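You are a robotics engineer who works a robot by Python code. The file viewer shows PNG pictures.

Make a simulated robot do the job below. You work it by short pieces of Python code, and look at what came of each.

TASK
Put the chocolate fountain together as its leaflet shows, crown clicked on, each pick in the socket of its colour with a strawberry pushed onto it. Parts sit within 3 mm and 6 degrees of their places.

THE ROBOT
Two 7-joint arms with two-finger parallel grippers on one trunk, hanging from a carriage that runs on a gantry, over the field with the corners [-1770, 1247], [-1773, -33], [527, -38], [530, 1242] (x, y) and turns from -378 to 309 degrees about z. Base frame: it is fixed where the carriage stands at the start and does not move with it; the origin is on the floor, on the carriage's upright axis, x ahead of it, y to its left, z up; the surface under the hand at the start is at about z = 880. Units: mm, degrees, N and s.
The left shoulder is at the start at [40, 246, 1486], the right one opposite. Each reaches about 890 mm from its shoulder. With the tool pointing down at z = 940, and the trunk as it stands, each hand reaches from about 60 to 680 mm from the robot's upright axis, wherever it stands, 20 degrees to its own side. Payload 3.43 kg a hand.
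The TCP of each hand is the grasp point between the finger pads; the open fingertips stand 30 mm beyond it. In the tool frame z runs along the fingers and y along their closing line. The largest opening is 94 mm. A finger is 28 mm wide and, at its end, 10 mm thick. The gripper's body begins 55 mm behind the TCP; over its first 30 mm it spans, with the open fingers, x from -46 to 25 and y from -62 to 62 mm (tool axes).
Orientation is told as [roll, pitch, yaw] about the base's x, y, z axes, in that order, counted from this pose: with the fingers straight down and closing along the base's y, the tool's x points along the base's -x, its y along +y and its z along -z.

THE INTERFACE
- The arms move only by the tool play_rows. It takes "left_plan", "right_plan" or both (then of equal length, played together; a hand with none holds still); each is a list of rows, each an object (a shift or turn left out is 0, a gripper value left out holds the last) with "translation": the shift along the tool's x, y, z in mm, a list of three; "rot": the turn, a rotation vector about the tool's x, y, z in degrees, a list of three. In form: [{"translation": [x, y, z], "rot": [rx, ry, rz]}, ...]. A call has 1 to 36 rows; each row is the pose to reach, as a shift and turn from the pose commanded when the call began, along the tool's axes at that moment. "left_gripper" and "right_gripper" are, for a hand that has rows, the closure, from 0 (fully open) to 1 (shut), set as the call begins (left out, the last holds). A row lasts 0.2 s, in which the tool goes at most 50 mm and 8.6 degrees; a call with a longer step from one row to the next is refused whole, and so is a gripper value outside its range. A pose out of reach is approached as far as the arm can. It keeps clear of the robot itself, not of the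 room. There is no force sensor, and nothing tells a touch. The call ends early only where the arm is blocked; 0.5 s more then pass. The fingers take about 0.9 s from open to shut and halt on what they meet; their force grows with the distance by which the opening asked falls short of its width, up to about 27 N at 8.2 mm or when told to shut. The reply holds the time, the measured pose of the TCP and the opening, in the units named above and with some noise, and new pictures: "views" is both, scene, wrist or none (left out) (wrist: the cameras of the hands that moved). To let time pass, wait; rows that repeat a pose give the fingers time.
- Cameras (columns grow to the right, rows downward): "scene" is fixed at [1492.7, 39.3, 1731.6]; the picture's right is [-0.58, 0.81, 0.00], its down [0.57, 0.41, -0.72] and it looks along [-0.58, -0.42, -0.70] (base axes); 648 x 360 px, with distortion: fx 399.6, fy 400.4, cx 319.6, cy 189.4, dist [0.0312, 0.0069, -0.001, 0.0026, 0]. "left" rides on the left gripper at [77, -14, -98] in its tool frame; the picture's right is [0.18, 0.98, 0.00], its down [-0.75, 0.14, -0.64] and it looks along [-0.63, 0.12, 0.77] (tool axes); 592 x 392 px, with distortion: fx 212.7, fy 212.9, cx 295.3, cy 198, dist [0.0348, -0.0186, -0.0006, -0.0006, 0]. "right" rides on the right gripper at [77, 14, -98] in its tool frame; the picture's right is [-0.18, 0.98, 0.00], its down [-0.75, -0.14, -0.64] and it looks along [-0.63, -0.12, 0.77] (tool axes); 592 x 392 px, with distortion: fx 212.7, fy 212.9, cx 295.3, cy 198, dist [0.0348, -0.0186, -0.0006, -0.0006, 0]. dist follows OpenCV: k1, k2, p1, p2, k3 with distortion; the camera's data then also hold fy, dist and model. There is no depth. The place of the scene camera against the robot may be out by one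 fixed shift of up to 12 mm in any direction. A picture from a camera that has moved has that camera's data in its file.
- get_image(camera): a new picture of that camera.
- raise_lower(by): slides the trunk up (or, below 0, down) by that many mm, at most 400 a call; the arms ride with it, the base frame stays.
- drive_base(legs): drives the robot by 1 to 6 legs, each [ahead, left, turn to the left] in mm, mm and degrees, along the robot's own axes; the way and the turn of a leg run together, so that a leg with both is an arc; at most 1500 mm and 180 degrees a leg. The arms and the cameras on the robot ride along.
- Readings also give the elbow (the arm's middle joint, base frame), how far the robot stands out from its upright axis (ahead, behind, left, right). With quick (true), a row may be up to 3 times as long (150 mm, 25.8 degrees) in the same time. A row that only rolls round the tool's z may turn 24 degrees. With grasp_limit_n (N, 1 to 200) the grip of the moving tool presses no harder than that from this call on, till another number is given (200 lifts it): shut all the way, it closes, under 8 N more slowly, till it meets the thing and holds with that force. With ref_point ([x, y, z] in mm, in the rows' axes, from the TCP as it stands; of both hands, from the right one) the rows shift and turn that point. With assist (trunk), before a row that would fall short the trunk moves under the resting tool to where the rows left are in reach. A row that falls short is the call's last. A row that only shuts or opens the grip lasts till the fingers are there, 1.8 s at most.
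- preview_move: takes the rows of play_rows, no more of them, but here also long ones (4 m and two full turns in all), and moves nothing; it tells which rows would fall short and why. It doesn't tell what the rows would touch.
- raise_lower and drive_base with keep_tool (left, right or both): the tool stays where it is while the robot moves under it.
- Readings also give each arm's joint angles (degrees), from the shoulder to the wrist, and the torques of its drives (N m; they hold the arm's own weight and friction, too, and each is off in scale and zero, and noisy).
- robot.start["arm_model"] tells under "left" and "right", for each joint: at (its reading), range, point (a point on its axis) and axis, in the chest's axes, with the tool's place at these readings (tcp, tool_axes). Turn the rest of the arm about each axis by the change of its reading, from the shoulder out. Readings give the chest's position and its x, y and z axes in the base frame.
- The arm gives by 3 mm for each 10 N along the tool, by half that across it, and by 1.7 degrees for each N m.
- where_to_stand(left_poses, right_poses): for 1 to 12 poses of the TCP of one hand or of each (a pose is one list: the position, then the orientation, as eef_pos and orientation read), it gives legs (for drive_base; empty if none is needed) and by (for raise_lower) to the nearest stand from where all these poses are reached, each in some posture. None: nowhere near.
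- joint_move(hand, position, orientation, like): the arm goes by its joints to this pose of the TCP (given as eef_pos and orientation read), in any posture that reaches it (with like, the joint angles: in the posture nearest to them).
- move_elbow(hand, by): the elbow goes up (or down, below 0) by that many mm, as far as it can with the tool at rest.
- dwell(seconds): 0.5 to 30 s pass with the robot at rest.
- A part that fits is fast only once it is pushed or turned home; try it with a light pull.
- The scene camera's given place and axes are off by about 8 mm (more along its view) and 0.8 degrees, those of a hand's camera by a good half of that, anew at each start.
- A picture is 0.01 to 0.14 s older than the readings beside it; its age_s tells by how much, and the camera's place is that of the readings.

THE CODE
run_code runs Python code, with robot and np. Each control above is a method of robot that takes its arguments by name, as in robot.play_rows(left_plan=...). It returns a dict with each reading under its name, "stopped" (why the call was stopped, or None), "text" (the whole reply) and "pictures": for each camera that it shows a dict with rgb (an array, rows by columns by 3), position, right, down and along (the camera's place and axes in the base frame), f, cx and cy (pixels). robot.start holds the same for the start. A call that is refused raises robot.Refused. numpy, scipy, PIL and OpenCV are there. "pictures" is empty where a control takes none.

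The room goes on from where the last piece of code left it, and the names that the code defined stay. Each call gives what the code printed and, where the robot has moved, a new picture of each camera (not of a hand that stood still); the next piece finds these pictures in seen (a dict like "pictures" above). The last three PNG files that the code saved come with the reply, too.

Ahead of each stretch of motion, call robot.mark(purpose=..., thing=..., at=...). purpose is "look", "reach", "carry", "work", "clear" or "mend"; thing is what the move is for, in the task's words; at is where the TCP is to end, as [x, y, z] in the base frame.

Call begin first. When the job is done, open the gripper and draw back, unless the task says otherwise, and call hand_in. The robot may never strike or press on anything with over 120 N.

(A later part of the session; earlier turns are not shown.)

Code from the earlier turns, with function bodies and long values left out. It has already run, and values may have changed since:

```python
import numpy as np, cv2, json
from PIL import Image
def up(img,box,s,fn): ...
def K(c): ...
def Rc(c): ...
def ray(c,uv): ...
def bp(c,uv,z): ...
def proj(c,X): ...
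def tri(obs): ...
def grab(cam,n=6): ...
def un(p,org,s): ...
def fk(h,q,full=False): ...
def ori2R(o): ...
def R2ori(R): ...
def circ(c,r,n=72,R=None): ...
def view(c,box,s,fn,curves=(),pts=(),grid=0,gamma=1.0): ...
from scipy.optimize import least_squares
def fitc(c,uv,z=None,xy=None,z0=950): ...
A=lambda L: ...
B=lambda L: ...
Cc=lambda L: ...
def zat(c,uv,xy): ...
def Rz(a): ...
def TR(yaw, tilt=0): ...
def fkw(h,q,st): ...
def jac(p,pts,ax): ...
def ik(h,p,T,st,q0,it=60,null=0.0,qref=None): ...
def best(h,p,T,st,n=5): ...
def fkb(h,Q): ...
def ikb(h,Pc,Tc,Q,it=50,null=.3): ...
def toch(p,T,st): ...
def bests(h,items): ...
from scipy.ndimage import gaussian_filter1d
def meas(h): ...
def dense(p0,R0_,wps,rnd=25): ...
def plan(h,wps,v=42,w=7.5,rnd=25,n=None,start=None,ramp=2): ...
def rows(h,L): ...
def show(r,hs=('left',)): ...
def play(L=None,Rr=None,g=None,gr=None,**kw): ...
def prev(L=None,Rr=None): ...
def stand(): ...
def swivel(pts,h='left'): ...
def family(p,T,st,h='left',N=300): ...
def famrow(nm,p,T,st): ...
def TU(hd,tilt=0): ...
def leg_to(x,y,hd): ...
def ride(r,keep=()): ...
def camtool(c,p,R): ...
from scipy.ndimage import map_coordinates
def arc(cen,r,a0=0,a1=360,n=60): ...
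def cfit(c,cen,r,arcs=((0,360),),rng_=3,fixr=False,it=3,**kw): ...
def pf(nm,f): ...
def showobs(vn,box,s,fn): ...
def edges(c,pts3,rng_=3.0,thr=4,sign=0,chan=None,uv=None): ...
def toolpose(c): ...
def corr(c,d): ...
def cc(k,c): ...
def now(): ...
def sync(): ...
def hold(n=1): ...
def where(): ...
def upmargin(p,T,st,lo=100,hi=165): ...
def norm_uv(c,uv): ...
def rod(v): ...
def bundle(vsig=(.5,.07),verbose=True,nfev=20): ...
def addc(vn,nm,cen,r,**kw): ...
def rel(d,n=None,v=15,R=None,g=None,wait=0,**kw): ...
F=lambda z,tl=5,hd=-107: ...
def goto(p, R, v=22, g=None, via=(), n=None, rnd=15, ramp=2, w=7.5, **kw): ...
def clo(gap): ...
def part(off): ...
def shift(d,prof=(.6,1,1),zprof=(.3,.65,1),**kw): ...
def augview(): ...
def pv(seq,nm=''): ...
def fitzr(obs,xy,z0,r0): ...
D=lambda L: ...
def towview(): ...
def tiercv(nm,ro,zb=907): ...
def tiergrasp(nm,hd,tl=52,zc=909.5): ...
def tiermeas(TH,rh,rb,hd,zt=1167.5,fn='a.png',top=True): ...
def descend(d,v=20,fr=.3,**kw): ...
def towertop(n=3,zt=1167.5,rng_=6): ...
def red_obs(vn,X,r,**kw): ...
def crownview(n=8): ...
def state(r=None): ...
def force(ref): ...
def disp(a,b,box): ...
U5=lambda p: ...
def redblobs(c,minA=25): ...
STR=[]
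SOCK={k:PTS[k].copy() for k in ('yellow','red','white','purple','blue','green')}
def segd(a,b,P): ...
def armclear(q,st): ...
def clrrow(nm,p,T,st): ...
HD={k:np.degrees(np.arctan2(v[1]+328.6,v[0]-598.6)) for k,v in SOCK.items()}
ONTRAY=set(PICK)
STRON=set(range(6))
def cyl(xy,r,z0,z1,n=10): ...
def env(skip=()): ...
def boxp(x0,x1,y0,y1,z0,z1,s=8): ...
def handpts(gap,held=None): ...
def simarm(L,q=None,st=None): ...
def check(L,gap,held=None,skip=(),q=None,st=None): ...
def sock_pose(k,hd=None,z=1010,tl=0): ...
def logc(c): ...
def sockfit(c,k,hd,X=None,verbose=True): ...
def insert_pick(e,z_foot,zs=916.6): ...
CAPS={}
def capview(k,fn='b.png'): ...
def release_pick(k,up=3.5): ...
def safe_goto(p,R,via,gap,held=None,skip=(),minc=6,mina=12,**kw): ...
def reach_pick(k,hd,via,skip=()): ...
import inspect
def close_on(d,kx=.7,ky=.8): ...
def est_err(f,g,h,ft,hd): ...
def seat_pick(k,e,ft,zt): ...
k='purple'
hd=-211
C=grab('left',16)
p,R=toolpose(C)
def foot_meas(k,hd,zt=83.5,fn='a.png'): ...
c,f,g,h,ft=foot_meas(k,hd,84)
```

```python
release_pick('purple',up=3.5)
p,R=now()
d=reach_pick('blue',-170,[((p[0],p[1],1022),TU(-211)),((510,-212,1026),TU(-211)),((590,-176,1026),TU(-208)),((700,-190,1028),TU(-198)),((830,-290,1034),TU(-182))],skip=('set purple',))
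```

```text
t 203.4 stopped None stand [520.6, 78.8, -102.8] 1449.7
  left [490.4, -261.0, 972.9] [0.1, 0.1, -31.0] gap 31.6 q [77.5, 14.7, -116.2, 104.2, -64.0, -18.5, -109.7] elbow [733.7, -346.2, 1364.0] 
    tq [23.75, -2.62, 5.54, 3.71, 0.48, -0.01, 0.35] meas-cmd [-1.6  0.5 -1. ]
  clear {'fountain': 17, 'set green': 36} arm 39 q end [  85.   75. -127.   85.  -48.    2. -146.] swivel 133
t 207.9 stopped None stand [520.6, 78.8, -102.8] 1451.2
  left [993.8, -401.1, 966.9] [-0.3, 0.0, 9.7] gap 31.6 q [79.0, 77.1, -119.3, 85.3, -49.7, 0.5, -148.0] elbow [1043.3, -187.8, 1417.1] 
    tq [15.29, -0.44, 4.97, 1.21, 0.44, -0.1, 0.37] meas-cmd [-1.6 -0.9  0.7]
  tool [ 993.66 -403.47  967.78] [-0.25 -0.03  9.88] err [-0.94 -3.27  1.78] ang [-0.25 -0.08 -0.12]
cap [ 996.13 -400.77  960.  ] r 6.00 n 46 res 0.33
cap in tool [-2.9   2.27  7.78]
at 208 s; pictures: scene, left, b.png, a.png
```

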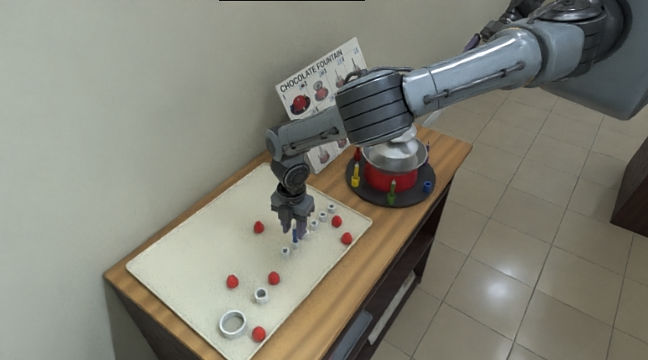

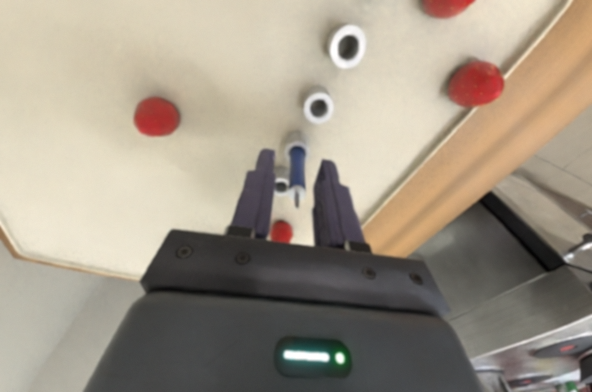

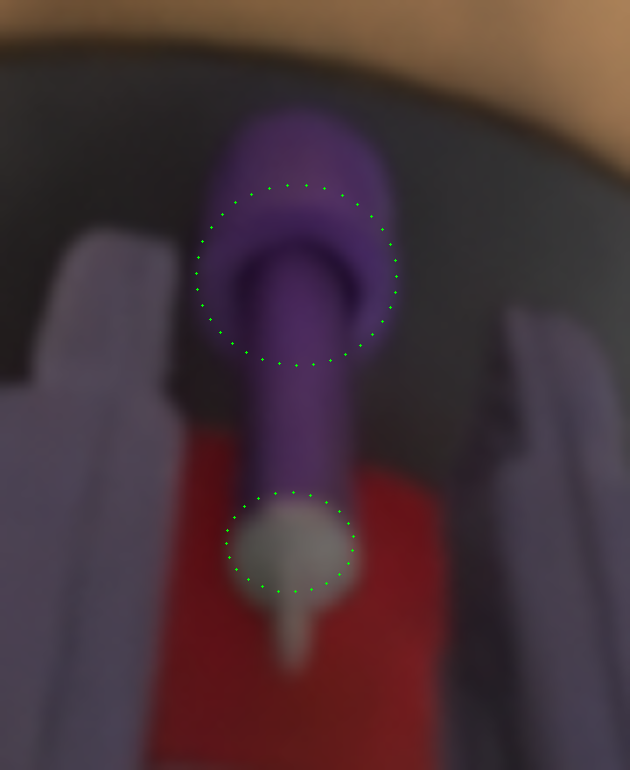

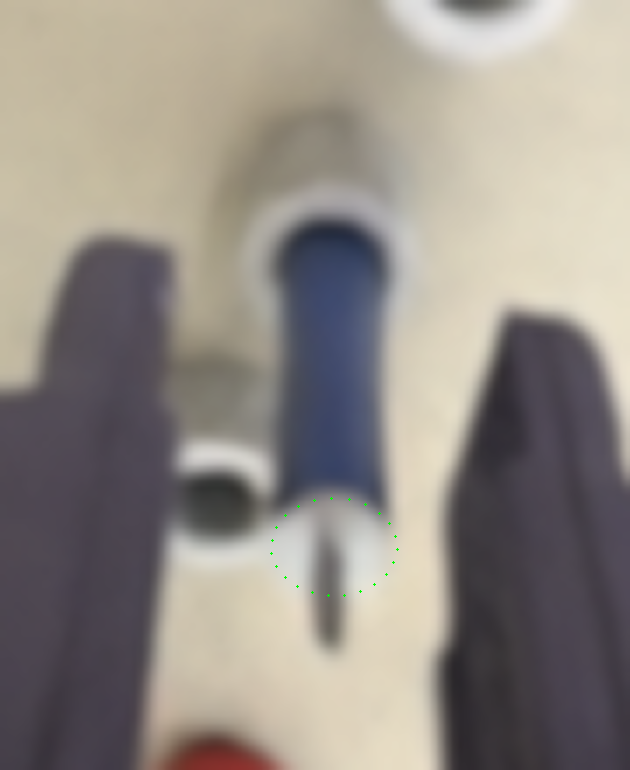

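```python
p,R=close_on(np.array([-2.6,1.6,0]))
ONTRAY.discard('blue')
k='blue'; hd=-262
via=[((p[0],p[1],1012),TU(-170)),((p[0]-25,p[1]+25,1036),TU(-171)),((830,-270,1032),TU(-190)),((720,-195,1026),TU(-222)),((640,-182,1024),TU(-252)),((SOCK[k][0]+3,SOCK[k][1]+6,1022),TU(hd))]
L=plan('left',via+[sock_pose(k,hd,z=1012)],v=40,rnd=25,w=7.5)
mc,ac,Q=check(L,11,held=(6,84)); print(Q[:,6].round())
print(len(L)); prev(L)
```

```text
t 209.0 stopped None stand [520.6, 78.8, -102.8] 1451.2
  left [994.9, -399.1, 967.1] [-0.3, 0.0, 9.7] gap 10.9 q [79.0, 77.6, -119.3, 85.6, -49.6, 0.3, -148.1] elbow [1045.5, -184.9, 1416.1] 
    tq [15.52, -0.17, 5.77, 0.83, 0.41, 0.02, 0.37] meas-cmd [-2.1 -0.5  0.9]
  tool [ 996.6  -398.89  966.32] [-0.16  0.03  9.91] vs cmd [-0.37 -0.27  0.14]
  clear {'fountain': 11, 'set green': 55, 'straw0': 47, 'straw1': 35} arm 42 q end [  78.   32. -117.  128.  -69.  -28. -155.] swivel 108
[-149. -148. -146. -144. -143. -141. -138. -137. -137. -138. -137. -136. -137. -139. -141. -144. -148. -153. -155.]
19
19 rows: every row is in reach
at 209 s; pictures: scene, left
```

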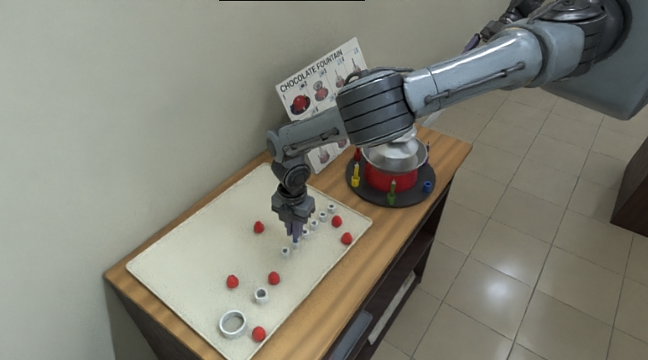

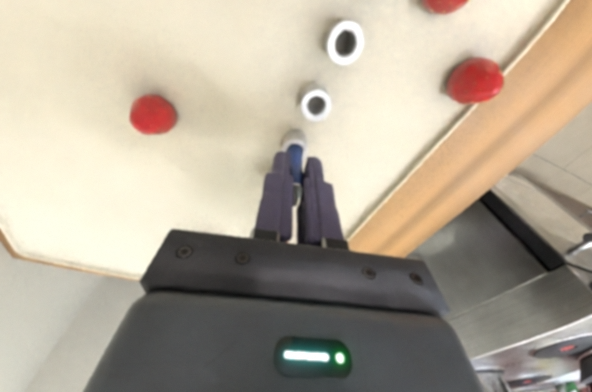

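```python
hd=-267; HD['blue']=-267; HD['purple']=-211
via[-1]=(via[-1][0],TU(hd)); via[-2]=(via[-2][0],TU(-255))
robot.mark(purpose='carry',thing='blue pick',at=[600,-205,974])
r=safe_goto(*sock_pose(k,hd,z=1012),via,11,held=(6,84))
if r: c,f,g,h,ft=foot_meas(k,hd,84); print(est_err(f,g,h,ft,hd))
```

```text
clear {'fountain': 12, 'set green': 54, 'straw0': 46, 'straw1': 35} arm 42 q end [  78.   32. -117.  128.  -69.  -28. -160.] swivel 109
t 213.3 stopped None stand [520.6, 78.8, -102.8] 1447.9
  left [601.1, -206.5, 1009.9] [-0.1, 0.0, -86.9] gap 10.8 q [80.0, 31.6, -119.1, 129.0, -67.2, -27.8, -159.8] elbow [833.9, -341.5, 1379.5] 
    tq [20.79, -1.95, 4.37, 5.04, 0.39, 0.02, 0.37] meas-cmd [ 0.7 -1.9 -2. ]
  tool [ 600.82 -206.48 1011.93] [ -0.02  -0.02 -86.95] err [ 0.78 -1.61 -0.07] ang [-0.03  0.02  0.05]
sock in [ 601.36 -205.21  916.6 ] r 6.45 n 38 res 0.12
sock out [ 601.42 -205.77  916.6 ] r 12.00 n 24 res 0.19
foot [ 601.2  -209.02  927.93] r 6.00 n 15 res 0.09
foot in tool [-2.52  0.28 84.  ] model foot [ 600.79 -206.52  927.93]
[0.42390866 1.78101585]
at 213 s; pictures: scene, left, a.png
```

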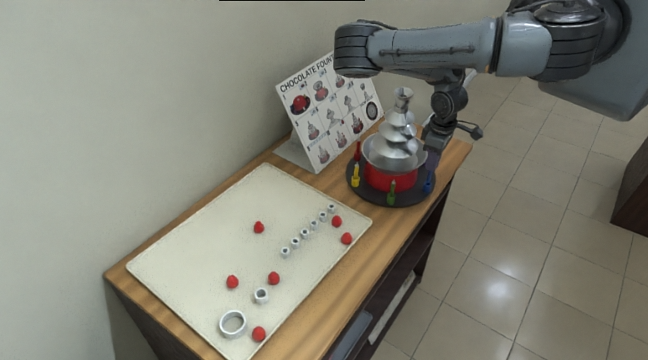

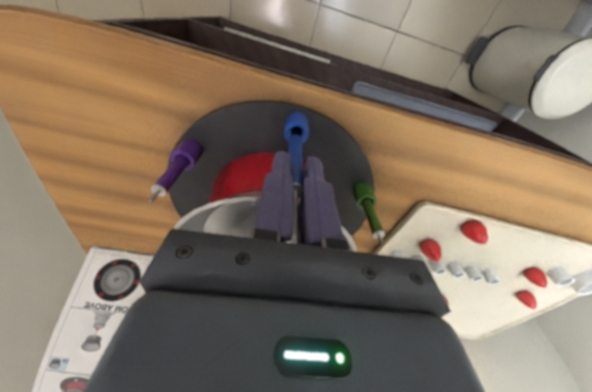

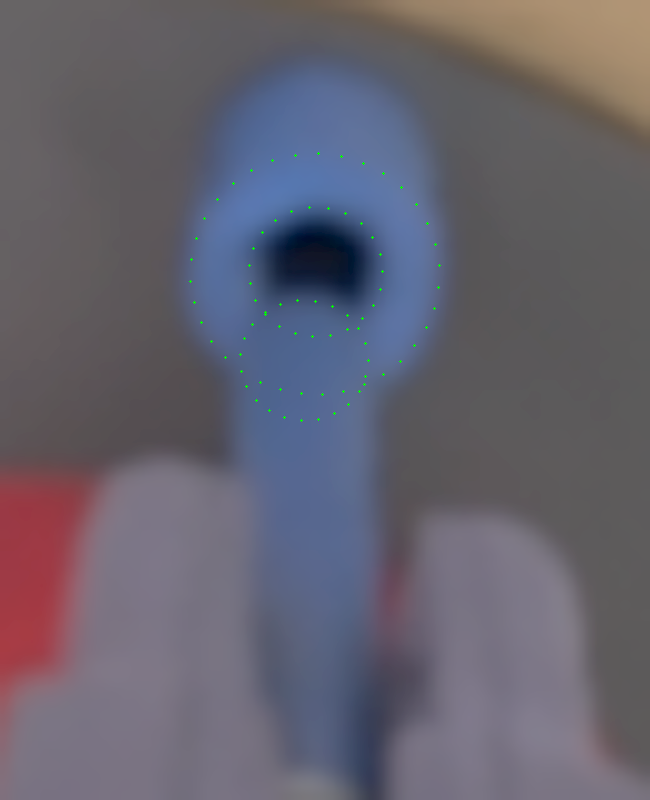

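```python
fz=seat_pick(k,np.array([0.4,2.0]),ft,83.7)
```

```text
t 214.4 stopped None stand [520.6, 78.8, -102.8] 1447.9
  left [600.1, -204.5, 995.3] [0.0, -0.2, -86.8] gap 10.8 q [78.0, 30.9, -120.1, 127.1, -65.8, -29.8, -161.0] elbow [830.5, -338.0, 1369.1] 
    tq [18.42, -3.04, 4.22, 5.85, 0.77, 0.22, 0.38] meas-cmd [-0.7 -1.9 -0.2]
   push up on tool 1.9 N; fk z moved -15.42; read z 995.3 cam z 996.99
t 215.3 stopped None stand [520.6, 78.8, -102.8] 1448.3
  left [599.8, -204.8, 973.2] [0.1, -0.1, -87.0] gap 10.8 q [75.3, 30.4, -121.1, 123.6, -63.2, -31.3, -164.5] elbow [827.4, -336.0, 1355.6] 
    tq [14.03, -2.18, 3.58, 3.0, 1.54, 0.06, 0.43] meas-cmd [-1.  -2.2  4.2]
   push up on tool 12.2 N; fk z moved -22.06; read z 973.2 cam z 974.02
at 215 s; pictures: scene, left, a.png
```

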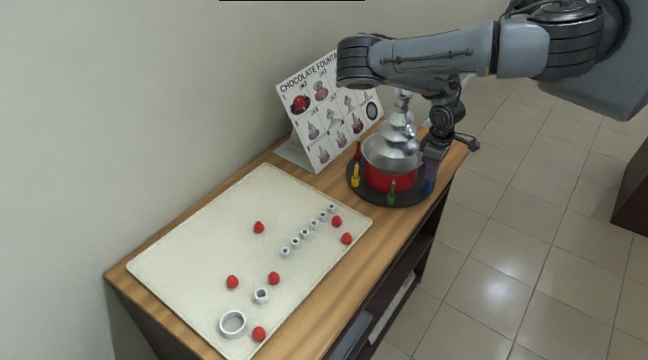

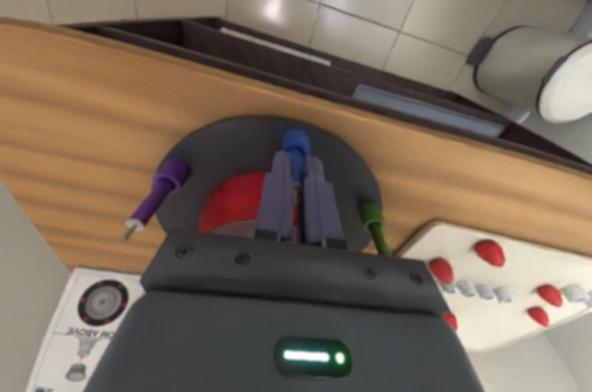

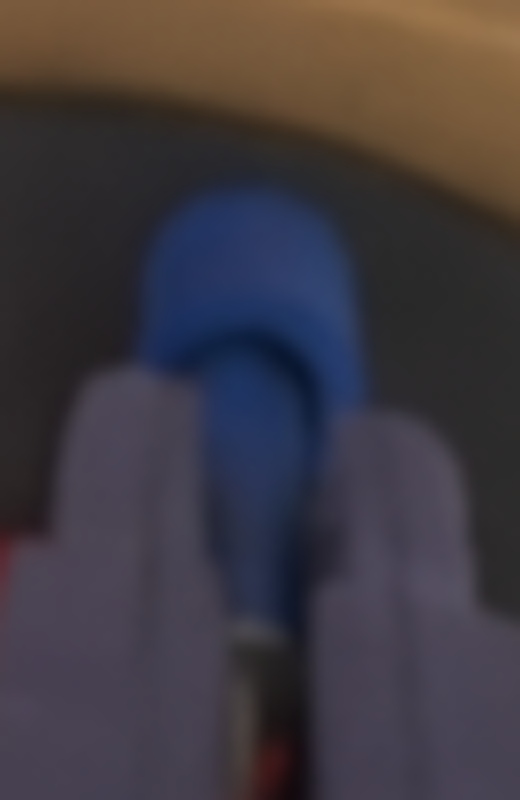

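```python
release_pick('blue',up=3.5)
def topview(c,box,z,s,fn=None):
    x0,y0,x1,y1=box; xs=np.arange(x0,x1,1/s); ys=np.arange(y1,y0,-1/s)
    X,Y=np.meshgrid(xs,ys); uv=proj(c,np.c_[X.ravel(),Y.ravel(),np.full(X.size,z)]).reshape(X.shape+(2,)).astype(np.float32)
    im=cv2.remap(c['rgb'],uv[...,0],uv[...,1],cv2.INTER_CUBIC)
    for x in range((x0//50+1)*50,x1,50): cv2.line(im,(int((x-x0)*s),0),(int((x-x0)*s),8),(0,0,255),1); cv2.putText(im,str(x),(int((x-x0)*s)-14,20),0,.4,(0,0,255),1)
    for y in range((y0//50+1)*50,y1,50): cv2.line(im,(0,int((y1-y)*s)),(8,int((y1-y)*s)),(0,0,255),1); cv2.putText(im,str(y),(10,int((y1-y)*s)+4),0,.4,(0,0,255),1)
    for i in range(6): cv2.circle(im,(int((STR[i][0]-x0)*s),int((y1-STR[i][1])*s)),int(15.5*s),(0,255,0),1)
    if fn: Image.fromarray(im).save(fn)
    return im
S=cc('scene',grab('scene',8))
topview(S,(780,-640,1360,-220),893,1.8,'a.png')
cy=cc('left',CAPS['white']); view(cy,(0,40,140,230),5,'c.png')
```

```text
t 216.2 stopped None stand [520.6, 78.8, -102.8] 1447.7
  left [599.4, -204.1, 971.5] [0.1, -0.1, -87.0] gap 32.0 q [75.1, 30.3, -121.2, 123.4, -63.1, -31.4, -164.6] elbow [824.0, -336.2, 1354.2] 
    tq [20.54, -1.38, 4.48, 5.76, 0.45, 0.05, 0.36] meas-cmd [-1.4 -1.5 -1. ]
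at 216 s; pictures: scene, left, b.png, a.png, c.png
```

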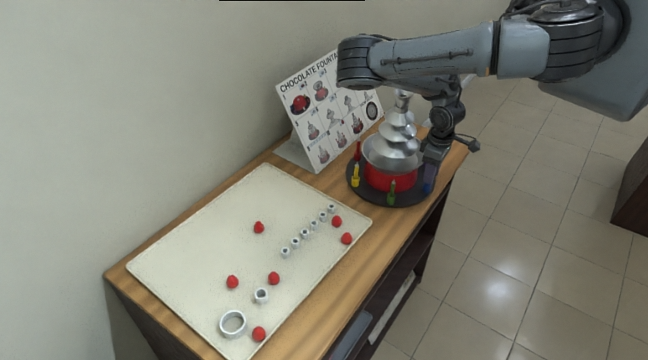

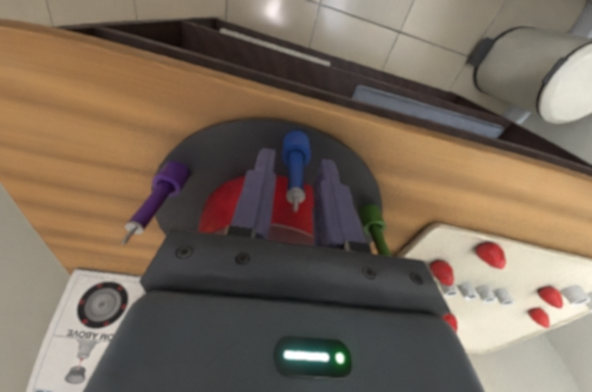

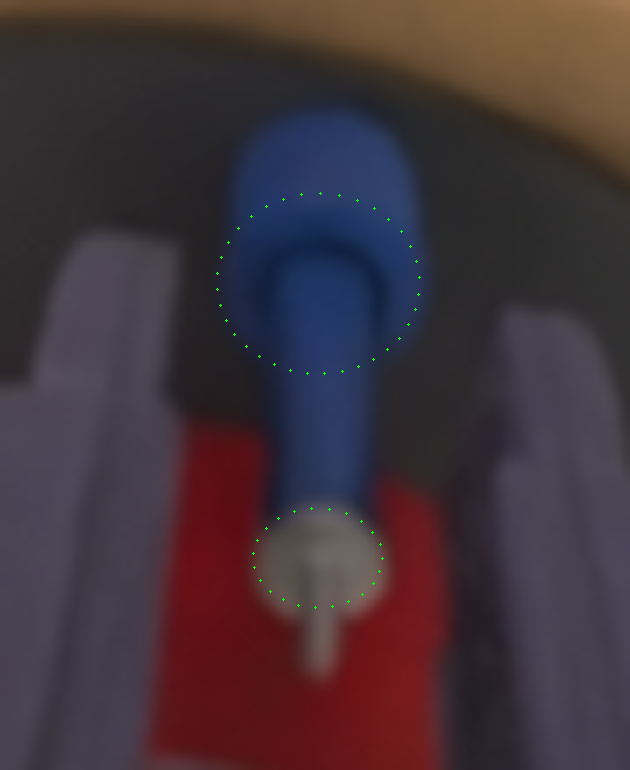

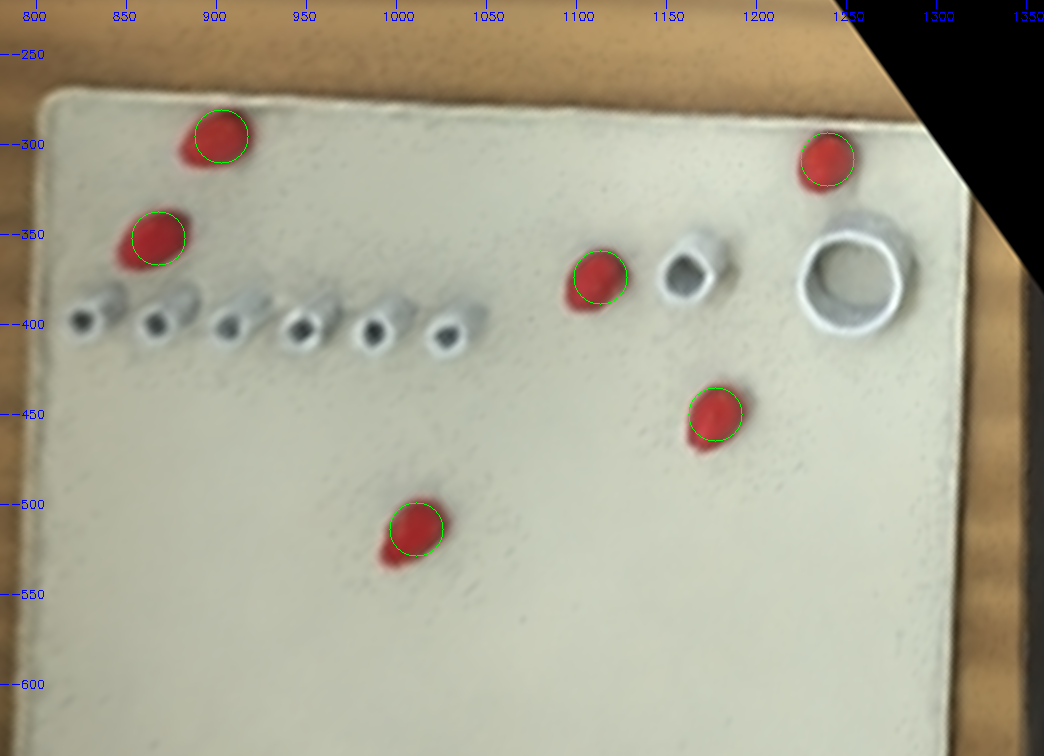

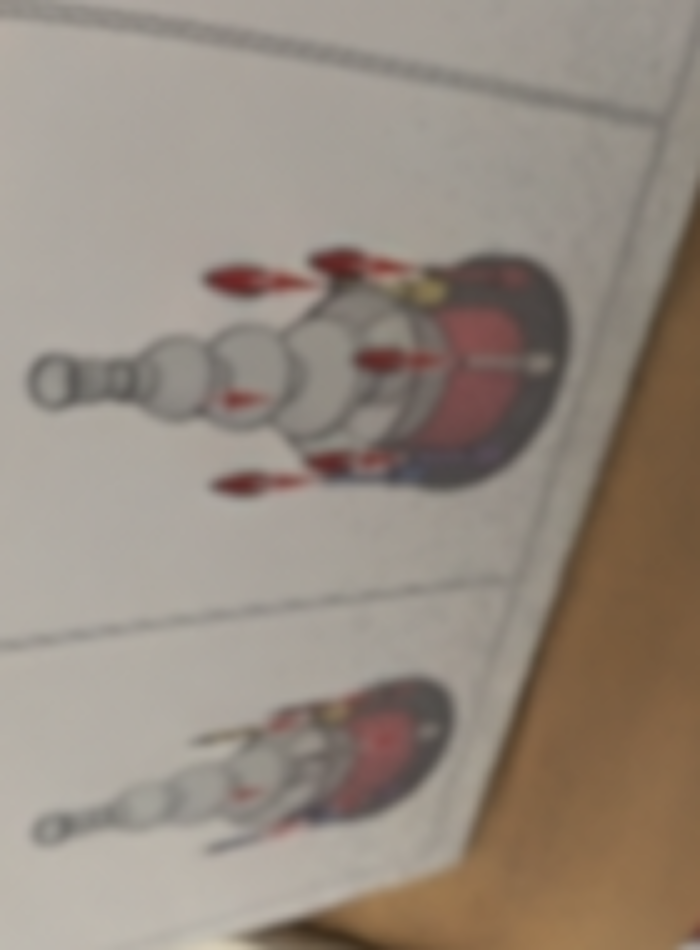

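```python
HOLD=[(834.5,-393.8),(874.9,-395.5),(914.8,-397.1),(954.7,-398.6),(994.6,-400.2),(1034.5,-401.8)]
_env0=env
def env(skip=()):
    E=_env0(())
    E['holders']=np.vstack([cyl(h,11,885,903) for h in HOLD]+[cyl((1167,-365),17,885,908),cyl((1257,-368),31,885,910)])
    xs=np.arange(805,1320,4.); E['rim']=np.c_[xs,-271-(xs-805)*.041,np.full(len(xs),891)]
    return {k:v for k,v in E.items() if k not in skip}
i=3; hp=-160; p,R=now()
robot.mark(purpose='reach',thing='strawberry',at=[round(STR[i][0]),round(STR[i][1]),917])
via=[((p[0],p[1],1018),TU(-267)),((645,-186,1024),TU(-252)),((730,-205,1028),TU(-220)),((900,-290,1030),TU(-180)),((STR[i][0]-15,STR[i][1]+5,1000),TU(hp))]
r=safe_goto((STR[i][0],STR[i][1],958),TU(hp),via,52,skip=('set blue',),g=clo(52))
if r:
    C=grab('left',8); c=cc('left',C); SV=[C]
    view(c,(240,90,350,220),6,'a.png',[circ(np.r_[STR[i][:2],895],15.5,36)])
```

```text
clear {'fountain': 16, 'set green': 34, 'straw3': 23, 'straw5': 52, 'holders': 37} arm 38 q end [  80.   80. -127.   71.  -45.   12. -151.] swivel 141
t 220.8 stopped None stand [520.6, 78.8, -102.8] 1451.2
  left [1113.1, -371.9, 960.1] [0.5, 0.3, 20.1] gap 51.8 q [77.0, 81.1, -123.7, 70.6, -45.0, 12.4, -151.6] elbow [1055.5, -165.6, 1416.8] 
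    tq [13.48, 1.29, 4.45, -1.21, 0.56, -0.09, 0.41] meas-cmd [-1.9  2.   1.3]
  tool [1115.5  -372.63  958.49] [ 0.5   0.25 20.04] err [1.88 1.53 0.49] ang [0.38 0.41 0.04]
at 221 s; pictures: scene, left, a.png
```

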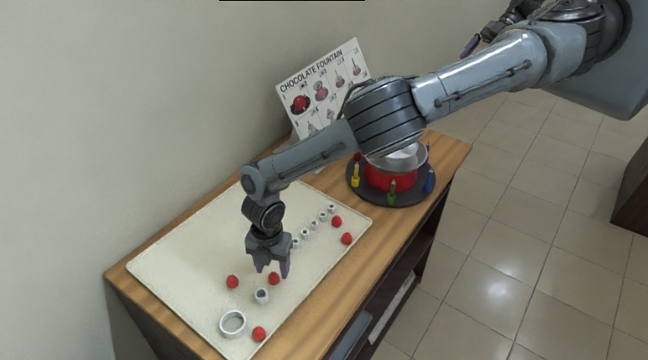

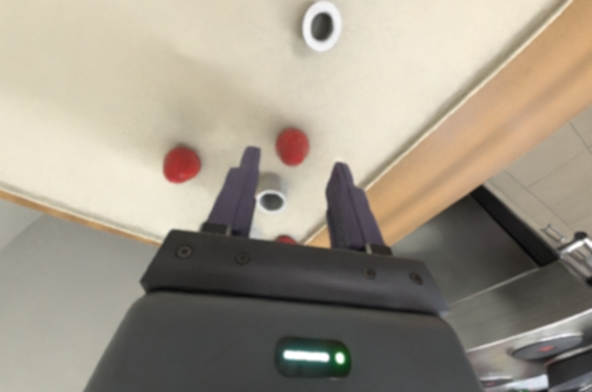

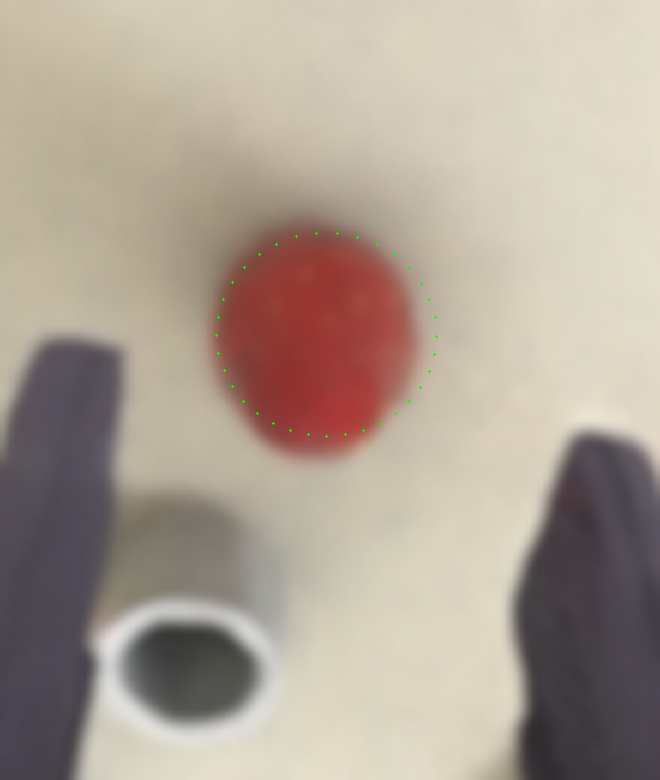

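```python
def silh(c,X,n=72,thr=2.0,mode='g'):
    rgb=c['rgb'].astype(float); red=(rgb[...,0]-rgb[...,1])/(rgb[...,0]+rgb[...,1]+20)
    u0=proj(c,np.array(X,float))[0]
    m=(red>0.27).astype(np.uint8); nl,lab=cv2.connectedComponents(m)
    l=lab[int(round(u0[1])),int(round(u0[0]))]
    if l==0: return None
    ys,xs=np.nonzero(lab==l); cen=np.array([xs.mean(),ys.mean()]); mk=cv2.GaussianBlur((lab==l).astype(np.float32),(0,0),.8)
    a=np.linspace(0,2*np.pi,n,endpoint=False); dr=np.c_[np.cos(a),np.sin(a)]; s=np.arange(0,60,.1)
    G=cen+dr[:,None]*s[None,:,None]; M=map_coordinates(mk,[G[...,1],G[...,0]],order=1)
    r0=s[(M<.5).argmax(1)]; r0=gaussian_filter1d(r0,1.5,mode='wrap'); uv=cen+dr*r0[:,None]
    t=np.roll(uv,-1,0)-np.roll(uv,1,0); t/=np.linalg.norm(t,axis=1,keepdims=True); nn=np.c_[t[:,1],-t[:,0]]
    s=np.arange(-4,4.01,.1); G=uv[:,None]+s[None,:,None]*nn[:,None]; im=255*(rgb/255.)**2
    V=np.stack([map_coordinates(im[...,k],[G[...,1],G[...,0]],order=3,mode='nearest') for k in range(3)],-1)
    D=gaussian_filter1d(V,4,axis=1,order=1)*10
    M=D[...,1]+D[...,2] if mode=='g' else (D[...,1]*1.15-D[...,0])
    M=M[:,10:-10]; j=M.argmax(1); k=np.arange(n); ok=(j>0)&(j<M.shape[1]-1)&(M[k,j]>thr)
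    return (uv+s[10:-10][j][:,None]*nn)[ok]
HH=np.array([0,2,5,9,13,18,24,30,34,36.])
from scipy.interpolate import PchipInterpolator
def sres(c,uv,base,prof,ax=np.array([0,0,1.]),sc=1):
    D=ray(c,uv); D=D/np.linalg.norm(D,axis=1,keepdims=True); o=np.array(c['position'],float)
    h=np.linspace(0,prof[0][-1],73); rr=PchipInterpolator(*prof)(h)*sc; h=h*sc
    A=np.array(base)+h[:,None]*ax
    t=((A-o)@ax)[None,:]/(D@ax)[:,None]; P=o+D[:,None]*t[...,None]
    f=np.linalg.norm(P-A[None],axis=2)-rr[None]; j=f.argmin(1); k=np.arange(len(uv))
    nrm=P[k,j]-A[j]; nrm/=np.linalg.norm(nrm,axis=1,keepdims=True)+1e-9
    tg=np.cross(ax,nrm); w=np.cross(tg,D); w/=np.linalg.norm(w,axis=1,keepdims=True)
    return f[k,j]*np.abs((w*nrm).sum(1))
views=[(cc('left',SV[0]),[3,5]),(S,[0,1,2,3,4,5]),(cc('left',CAPS['blue']),[1,3]),(cc('left',CAPS['red']),[0,1])]
OBS=[]
for c_,ids in views:
    for j in ids:
        try: uv=silh(c_,np.r_[STR[j][:2],897],mode='r')
        except Exception as ex: uv=None
        if uv is not None and len(uv)>30: OBS.append((c_,j,uv))
print([(j,len(uv)) for _,j,uv in OBS])
def unp(x): return (HH*x[10],np.r_[x[:9],x[9]])
def fun(x):
    pr=unp(x); out=[]
    for n_,(c_,j,uv) in enumerate(OBS):
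        b=np.r_[STR[j][:2]+x[11+2*n_:13+2*n_],883]; out.append(sres(c_,uv,b,pr)*min(1,170/np.linalg.norm(b-c_['position'])*c_['f']/212))
    out.append(.15*np.diff(np.diff(pr[1])/np.diff(pr[0]))); out.append(.02*x[11:])
    return np.concatenate(out)
x0=np.r_[8,11,13.5,14.7,14.7,13.7,11,7,3.5,1,1,np.zeros(2*len(OBS))]
o=least_squares(fun,x0,loss='soft_l1',f_scale=.3); PROF=unp(o.x); print(np.round(PROF,1)); print(o.x[11:].reshape(-1,2).round(1)); print(np.median(np.abs(o.fun)))
ims=[]
for n_,(c_,j,uv) in enumerate(OBS):
    b=np.r_[STR[j][:2]+o.x[11+2*n_:13+2*n_],883]; u=uv.mean(0); w=26 if n_<2 else 16
    im=view(c_,(u[0]-w,u[1]-w,u[0]+w,u[1]+w),5 if n_<2 else 8,None,[circ(b+[0,0,h],r_,40) for h,r_ in zip(*PROF)]); ims.append(cv2.resize(im,(256,256)))
while len(ims)%4: ims.append(ims[0]*0)
Image.fromarray(np.vstack([np.hstack(ims[a:a+4]) for a in range(0,len(ims),4)])).save('a.png')
```

```text
[]
[[   0.    92.5  231.2  416.2  601.2  832.4 1109.9 1387.3 1572.3 1664.8]
 [  14.1   13.6   12.8   11.7   10.6    9.4    8.     6.7    5.8    5.4]]
[]
2.4727200735521144e-05
Traceback (most recent call last):
  File "code122", line 51, in <module>
    Image.fromarray(np.vstack([np.hstack(ims[a:a+4]) for a in range(0,len(ims),4)])).save('a.png')
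                    ~~~~~~~~~^^^^^^^^^^^^^^^^^^^^^^^^^^^^^^^^^^^^^^^^^^^^^^^^^^^^^^
ValueError: need at least one array to concatenate
at 221 s; pictures: none, as the robot has not moved
```

```python
import traceback
c_=views[0][0]
try: print(len(silh(c_,np.r_[STR[3][:2],897],mode='r')))
except Exception: traceback.print_exc()
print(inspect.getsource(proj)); print(c_['rgb'][146,292],c_['rgb'][146,320])
```

```text
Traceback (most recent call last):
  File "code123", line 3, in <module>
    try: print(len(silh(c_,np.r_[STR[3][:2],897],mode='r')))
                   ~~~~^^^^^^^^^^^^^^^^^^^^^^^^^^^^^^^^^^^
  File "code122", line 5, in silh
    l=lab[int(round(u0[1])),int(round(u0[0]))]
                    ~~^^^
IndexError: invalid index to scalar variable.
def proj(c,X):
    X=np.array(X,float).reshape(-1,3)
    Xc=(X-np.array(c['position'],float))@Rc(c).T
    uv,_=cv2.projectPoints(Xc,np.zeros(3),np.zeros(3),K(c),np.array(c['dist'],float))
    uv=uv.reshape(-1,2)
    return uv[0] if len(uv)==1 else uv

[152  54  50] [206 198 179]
at 221 s; pictures: none, as the robot has not moved
```

```python
src=inspect.getsource(silh).replace("u0=proj(c,np.array(X,float))[0]","u0=proj(c,np.array(X,float))"); exec(src)
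OBS=[]
for c_,ids in views:
    for j in ids:
        uv=silh(c_,np.r_[STR[j][:2],897],mode='r')
        if uv is not None and len(uv)>30: OBS.append((c_,j,uv))
print([(j,len(uv)) for _,j,uv in OBS])
x0=np.r_[8,11,13.5,14.7,14.7,13.7,11,7,3.5,1,1,np.zeros(2*len(OBS))]
o=least_squares(fun,x0,loss='soft_l1',f_scale=.3); PROF=unp(o.x); print(np.round(PROF,1)); print(o.x[11:].reshape(-1,2).round(1)); print(np.median(np.abs(o.fun)))
def sheet():
    ims=[]
    for n_,(c_,j,uv) in enumerate(OBS):
        b=np.r_[STR[j][:2]+o.x[11+2*n_:13+2*n_],883]; u=uv.mean(0).round(); w=26 if n_<2 else 16; s_=5 if n_<2 else 8
        im=view(c_,(u[0]-w,u[1]-w,u[0]+w,u[1]+w),s_,None,[circ(b+[0,0,h],r_,24) for h,r_ in zip(*PROF)])
        for q in (uv-[max(u[0]-w,0),max(u[1]-w,0)]+.5)*s_-.5: cv2.circle(im,(int(q[0]),int(q[1])),1,(0,0,255),-1)
        ims.append(cv2.resize(im,(256,256)))
    while len(ims)%4: ims.append(ims[0]*0)
    Image.fromarray(np.vstack([np.hstack(ims[a:a+4]) for a in range(0,len(ims),4)])).save('a.png')
sheet()
```

```text
[(3, 56), (5, 68), (0, 72), (1, 72), (2, 72), (3, 72), (4, 72), (5, 72), (1, 72), (3, 72), (0, 62), (1, 72)]
[[ 0.   1.9  4.8  8.6 12.4 17.1 22.8 28.5 32.4 34.3]
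 [ 6.1  9.4 13.8 14.7 15.1 13.8 11.7  8.9  5.9  3.8]]
[[ 1.7 -1.2]
 [ 3.3 -0.7]
 [-0.   0.6]
 [-3.1 -1.9]
 [-0.8  0.3]
 [-3.  -1.9]
 [-2.  -2.4]
 [-0.1 -0.6]
 [ 3.  -3.7]
 [ 3.4 -4. ]
 [ 1.6  2. ]
 [ 2.1  2.1]]
0.19037150880680515
at 221 s; pictures: a.png
```

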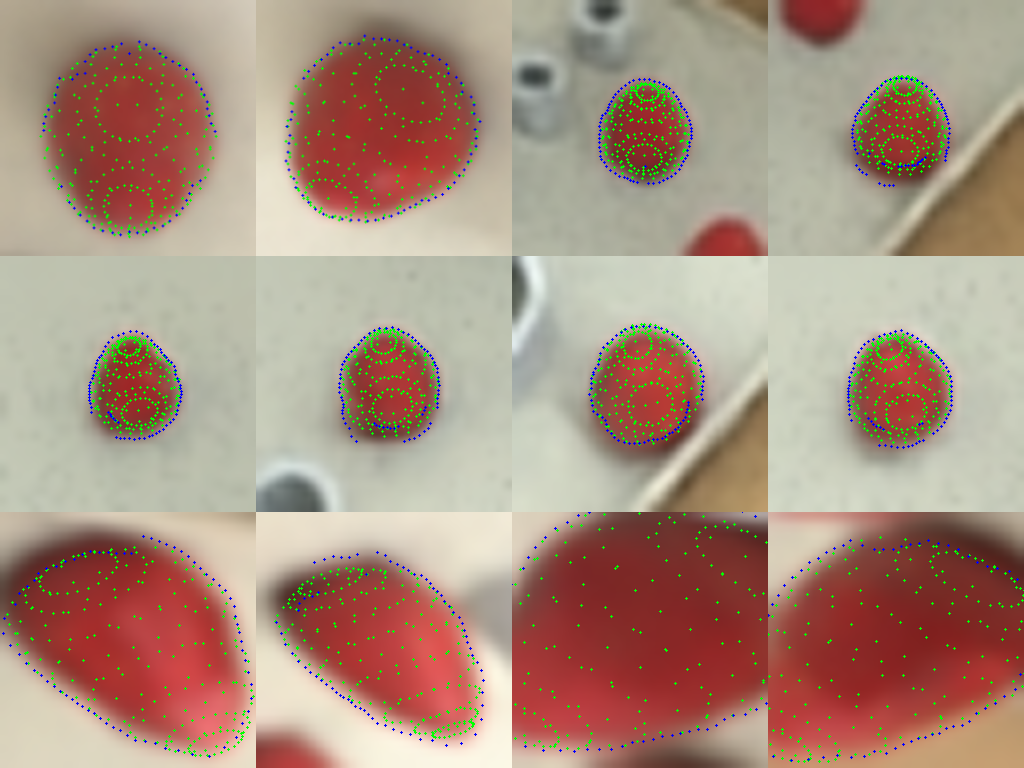

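```python
def berryfit(c,b0,ax=np.array([0,0,1.]),mode='r',mask=None,fn='a.png',show_=True):
    b0=np.array(b0,float); uv=silh(c,b0+14*ax,mode=mode)
    if mask is not None: uv=uv[mask(uv)]
    o=least_squares(lambda x:np.r_[sres(c,uv,b0+[x[0],x[1],0],PROF,ax,x[2]),(x[2]-1)*20],[0,0,1.],loss='soft_l1',f_scale=.3)
    b=b0+[o.x[0],o.x[1],0]; u=proj(c,b+14*ax).round(); w=38; s_=9
    if show_:
        im=view(c,(u[0]-w,u[1]-w,u[0]+w,u[1]+w),s_,None,[circ(b+ax*h*o.x[2],r_*o.x[2],30) for h,r_ in list(zip(*PROF))[2::2]])
        for q in (uv-[u[0]-w,u[1]-w]+.5)*s_-.5: cv2.circle(im,(int(q[0]),int(q[1])),2,(0,0,255),-1)
        Image.fromarray(im).save(fn)
    print('  berry',b.round(2),'scale %.3f n %d res %.2f'%(o.x[2],len(uv),np.median(np.abs(o.fun)))); return b,o.x[2]
def berry_now(i,fn='a.png'):
    C=grab('left',8); c=cc('left',C); p,R=toolpose(C)
    b,sc=berryfit(c,np.r_[STR[i][:2],883],fn=fn); d=R.T@(b+[0,0,10]-p); print('  tool',p.round(2),'berry(h10) in tool',d.round(2)); return b,d,p,R,C
b,d,p,R,C=berry_now(3)
tip=p+R@[0,0,d[2]]; e=(b-tip)[:2]
r=descend([e[0]*.9,e[1]*.9,917-p[2]],v=16)
b,d,p,R,C=berry_now(3)
```

```text
berry [1115.23 -375.32  883.  ] scale 0.987 n 59 res 0.22
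  tool [1115.5  -372.63  958.49] berry(h10) in tool [ 0.88 -3.   65.47]
t 222.1 stopped None stand [520.6, 78.8, -102.8] 1451.2
  left [1113.9, -375.5, 918.7] [0.4, 0.3, 19.9] gap 51.8 q [69.1, 75.0, -124.5, 64.2, -36.8, 16.2, -147.9] elbow [1044.2, -184.3, 1392.4] 
    tq [14.29, 3.82, 3.59, -1.55, 0.4, -0.14, 0.44] meas-cmd [-1.3  1.2  1.3]
  berry [1115.31 -374.56  883.  ] scale 0.965 n 60 res 0.42
  tool [1114.21 -375.07  919.08] berry(h10) in tool [-1.33 -0.11 26.07]
at 222 s; pictures: scene, left, a.png
```

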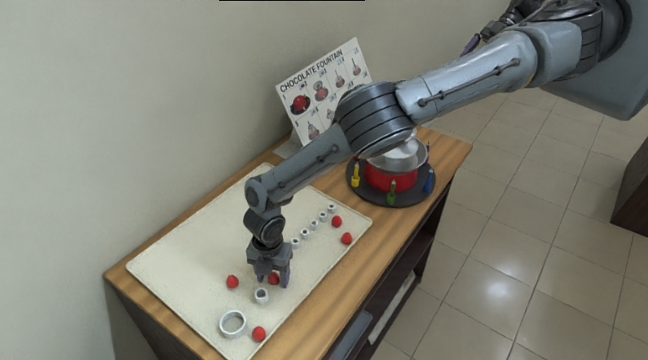

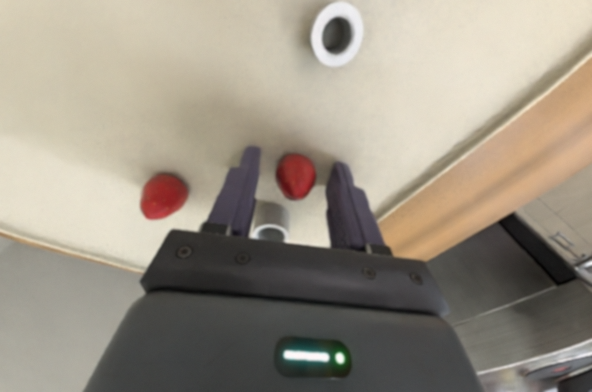

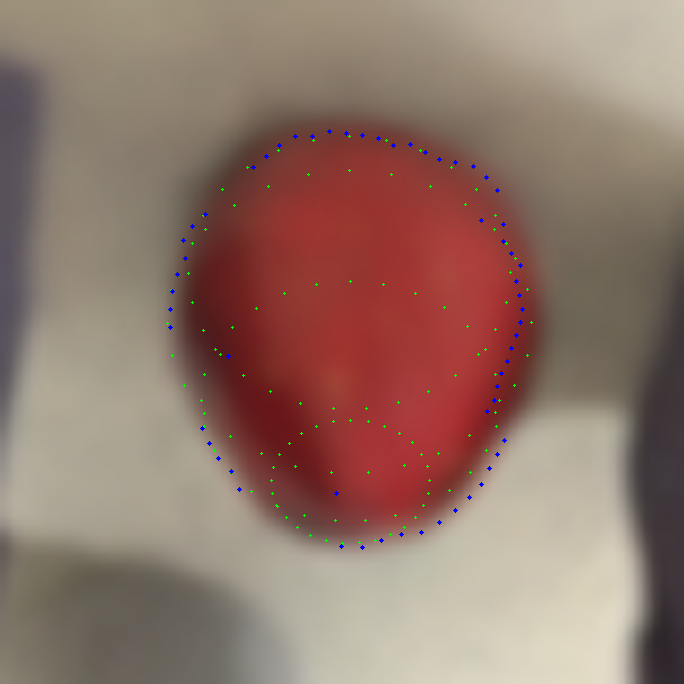

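```python
SB0=C
dd=R@np.array([-0.6,0.2,0]); dd[2]=-2.3
r=rel(dd,n=1,g=1.0,wait=4,grasp_limit_n=18)
b,d,p,R,C=berry_now(3); SB1=C
view(cc('left',C),(255,130,340,220),8,'b.png')
```

```text
t 223.6 stopped None stand [520.6, 78.8, -102.8] 1451.2
  left [1115.1, -374.4, 916.7] [0.4, 0.3, 19.9] gap 28.9 q [68.5, 74.7, -124.5, 63.7, -36.2, 16.5, -147.7] elbow [1040.2, -188.6, 1392.8] 
    tq [13.93, 3.82, 3.78, -1.34, 0.39, -0.04, 0.46] meas-cmd [-0.6  1.9  1.6]
  berry [1112.52 -374.27  883.  ] scale 0.897 n 54 res 0.51
  tool [1114.15 -374.51  916.23] berry(h10) in tool [ 1.36  0.59 23.24]
at 224 s; pictures: scene, left, a.png, b.png
```

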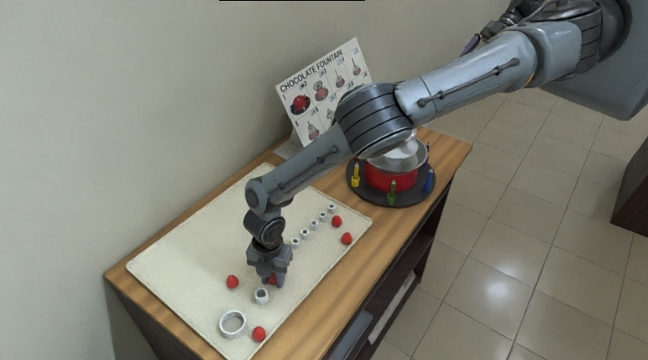

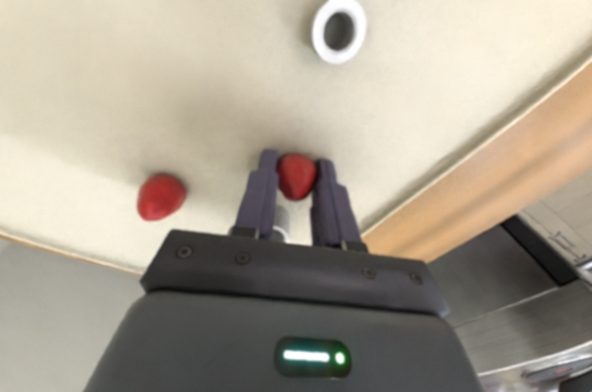

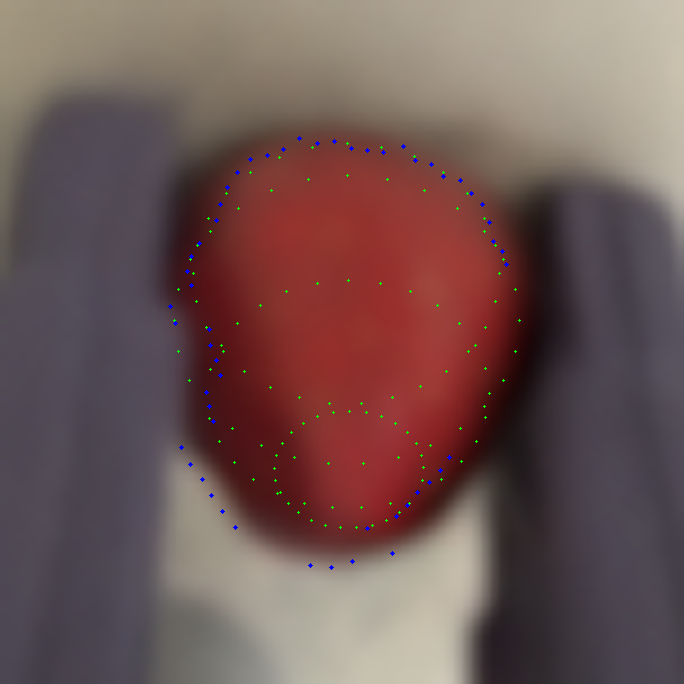

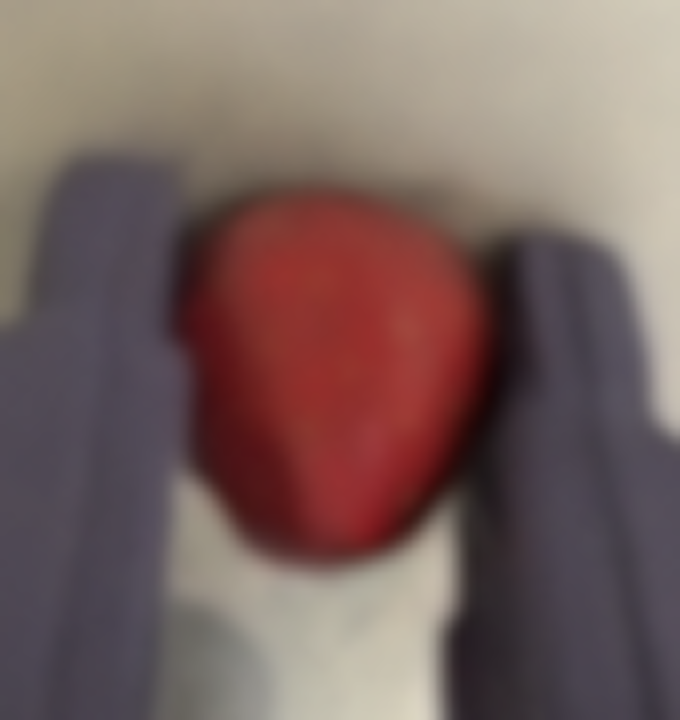

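```python
STRON.discard(3); k='purple'; hd=HD[k]; ZB=33.3
SOCK2={'green':(706.3,-270.1),'yellow':(704.0,-393.6),'red':(597.0,-453.0),'white':(490.8,-388.6),'purple':(492.7,-265.7),'blue':(601.2,-205.4)}
for kk,v in SOCK2.items(): SOCK[kk]=np.r_[v,916.6]
robot.mark(purpose='carry',thing='strawberry',at=[493,-266,1000])
via=[((p[0],p[1],965),TU(-160)),((p[0]-60,p[1]+25,1010),TU(-163)),((850,-255,1030),TU(-182)),((700,-185,1028),TU(-200)),((585,-170,1028),TU(-208)),((508,-215,1029),TU(-211))]
r=safe_goto((SOCK[k][0],SOCK[k][1],1025),TU(hd),via,29,held=(15,34),skip=('set '+k,))
C=grab('left',16); c=cc('left',C); p,R=toolpose(C)
view(c,(255,100,340,215),7,'a.png',[circ(np.r_[SOCK[k][:2],967],6,24),circ(SOCK[k],12,36)],gamma=.7)
view(c,(255,100,340,215),7,'b.png',gamma=.7)
cr=cc('right',grab('right',8)); u=proj(cr,np.r_[SOCK[k][:2],985]); print(u); view(cr,(u[0]-40,u[1]-50,u[0]+40,u[1]+50),8,'c.png',gamma=.7)
```

```text
clear {'fountain': 15, 'set green': 51, 'set blue': 18, 'straw5': 49, 'holders': 21} arm 46 q end [  80.   17. -110.  110.  -72.  -16. -107.] swivel 107
t 228.5 stopped None stand [520.6, 78.8, -102.8] 1450.8
  left [493.7, -268.4, 1023.6] [-0.3, -0.3, -30.9] gap 28.8 q [82.5, 16.7, -112.6, 110.3, -69.1, -15.4, -105.5] elbow [743.9, -354.2, 1394.2] 
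    tq [23.81, -3.04, 5.62, 3.74, 0.22, -0.1, 0.5] meas-cmd [-0.6 -0.9 -0.2]
  tool [ 495.41 -268.02 1024.1 ] [ -0.16  -0.32 -30.75] err [ 2.71 -2.32 -0.9 ] ang [-0.3  -0.2   0.25]
[331.46235923  82.82068754]
at 228 s; pictures: scene, left, a.png, b.png, c.png
```

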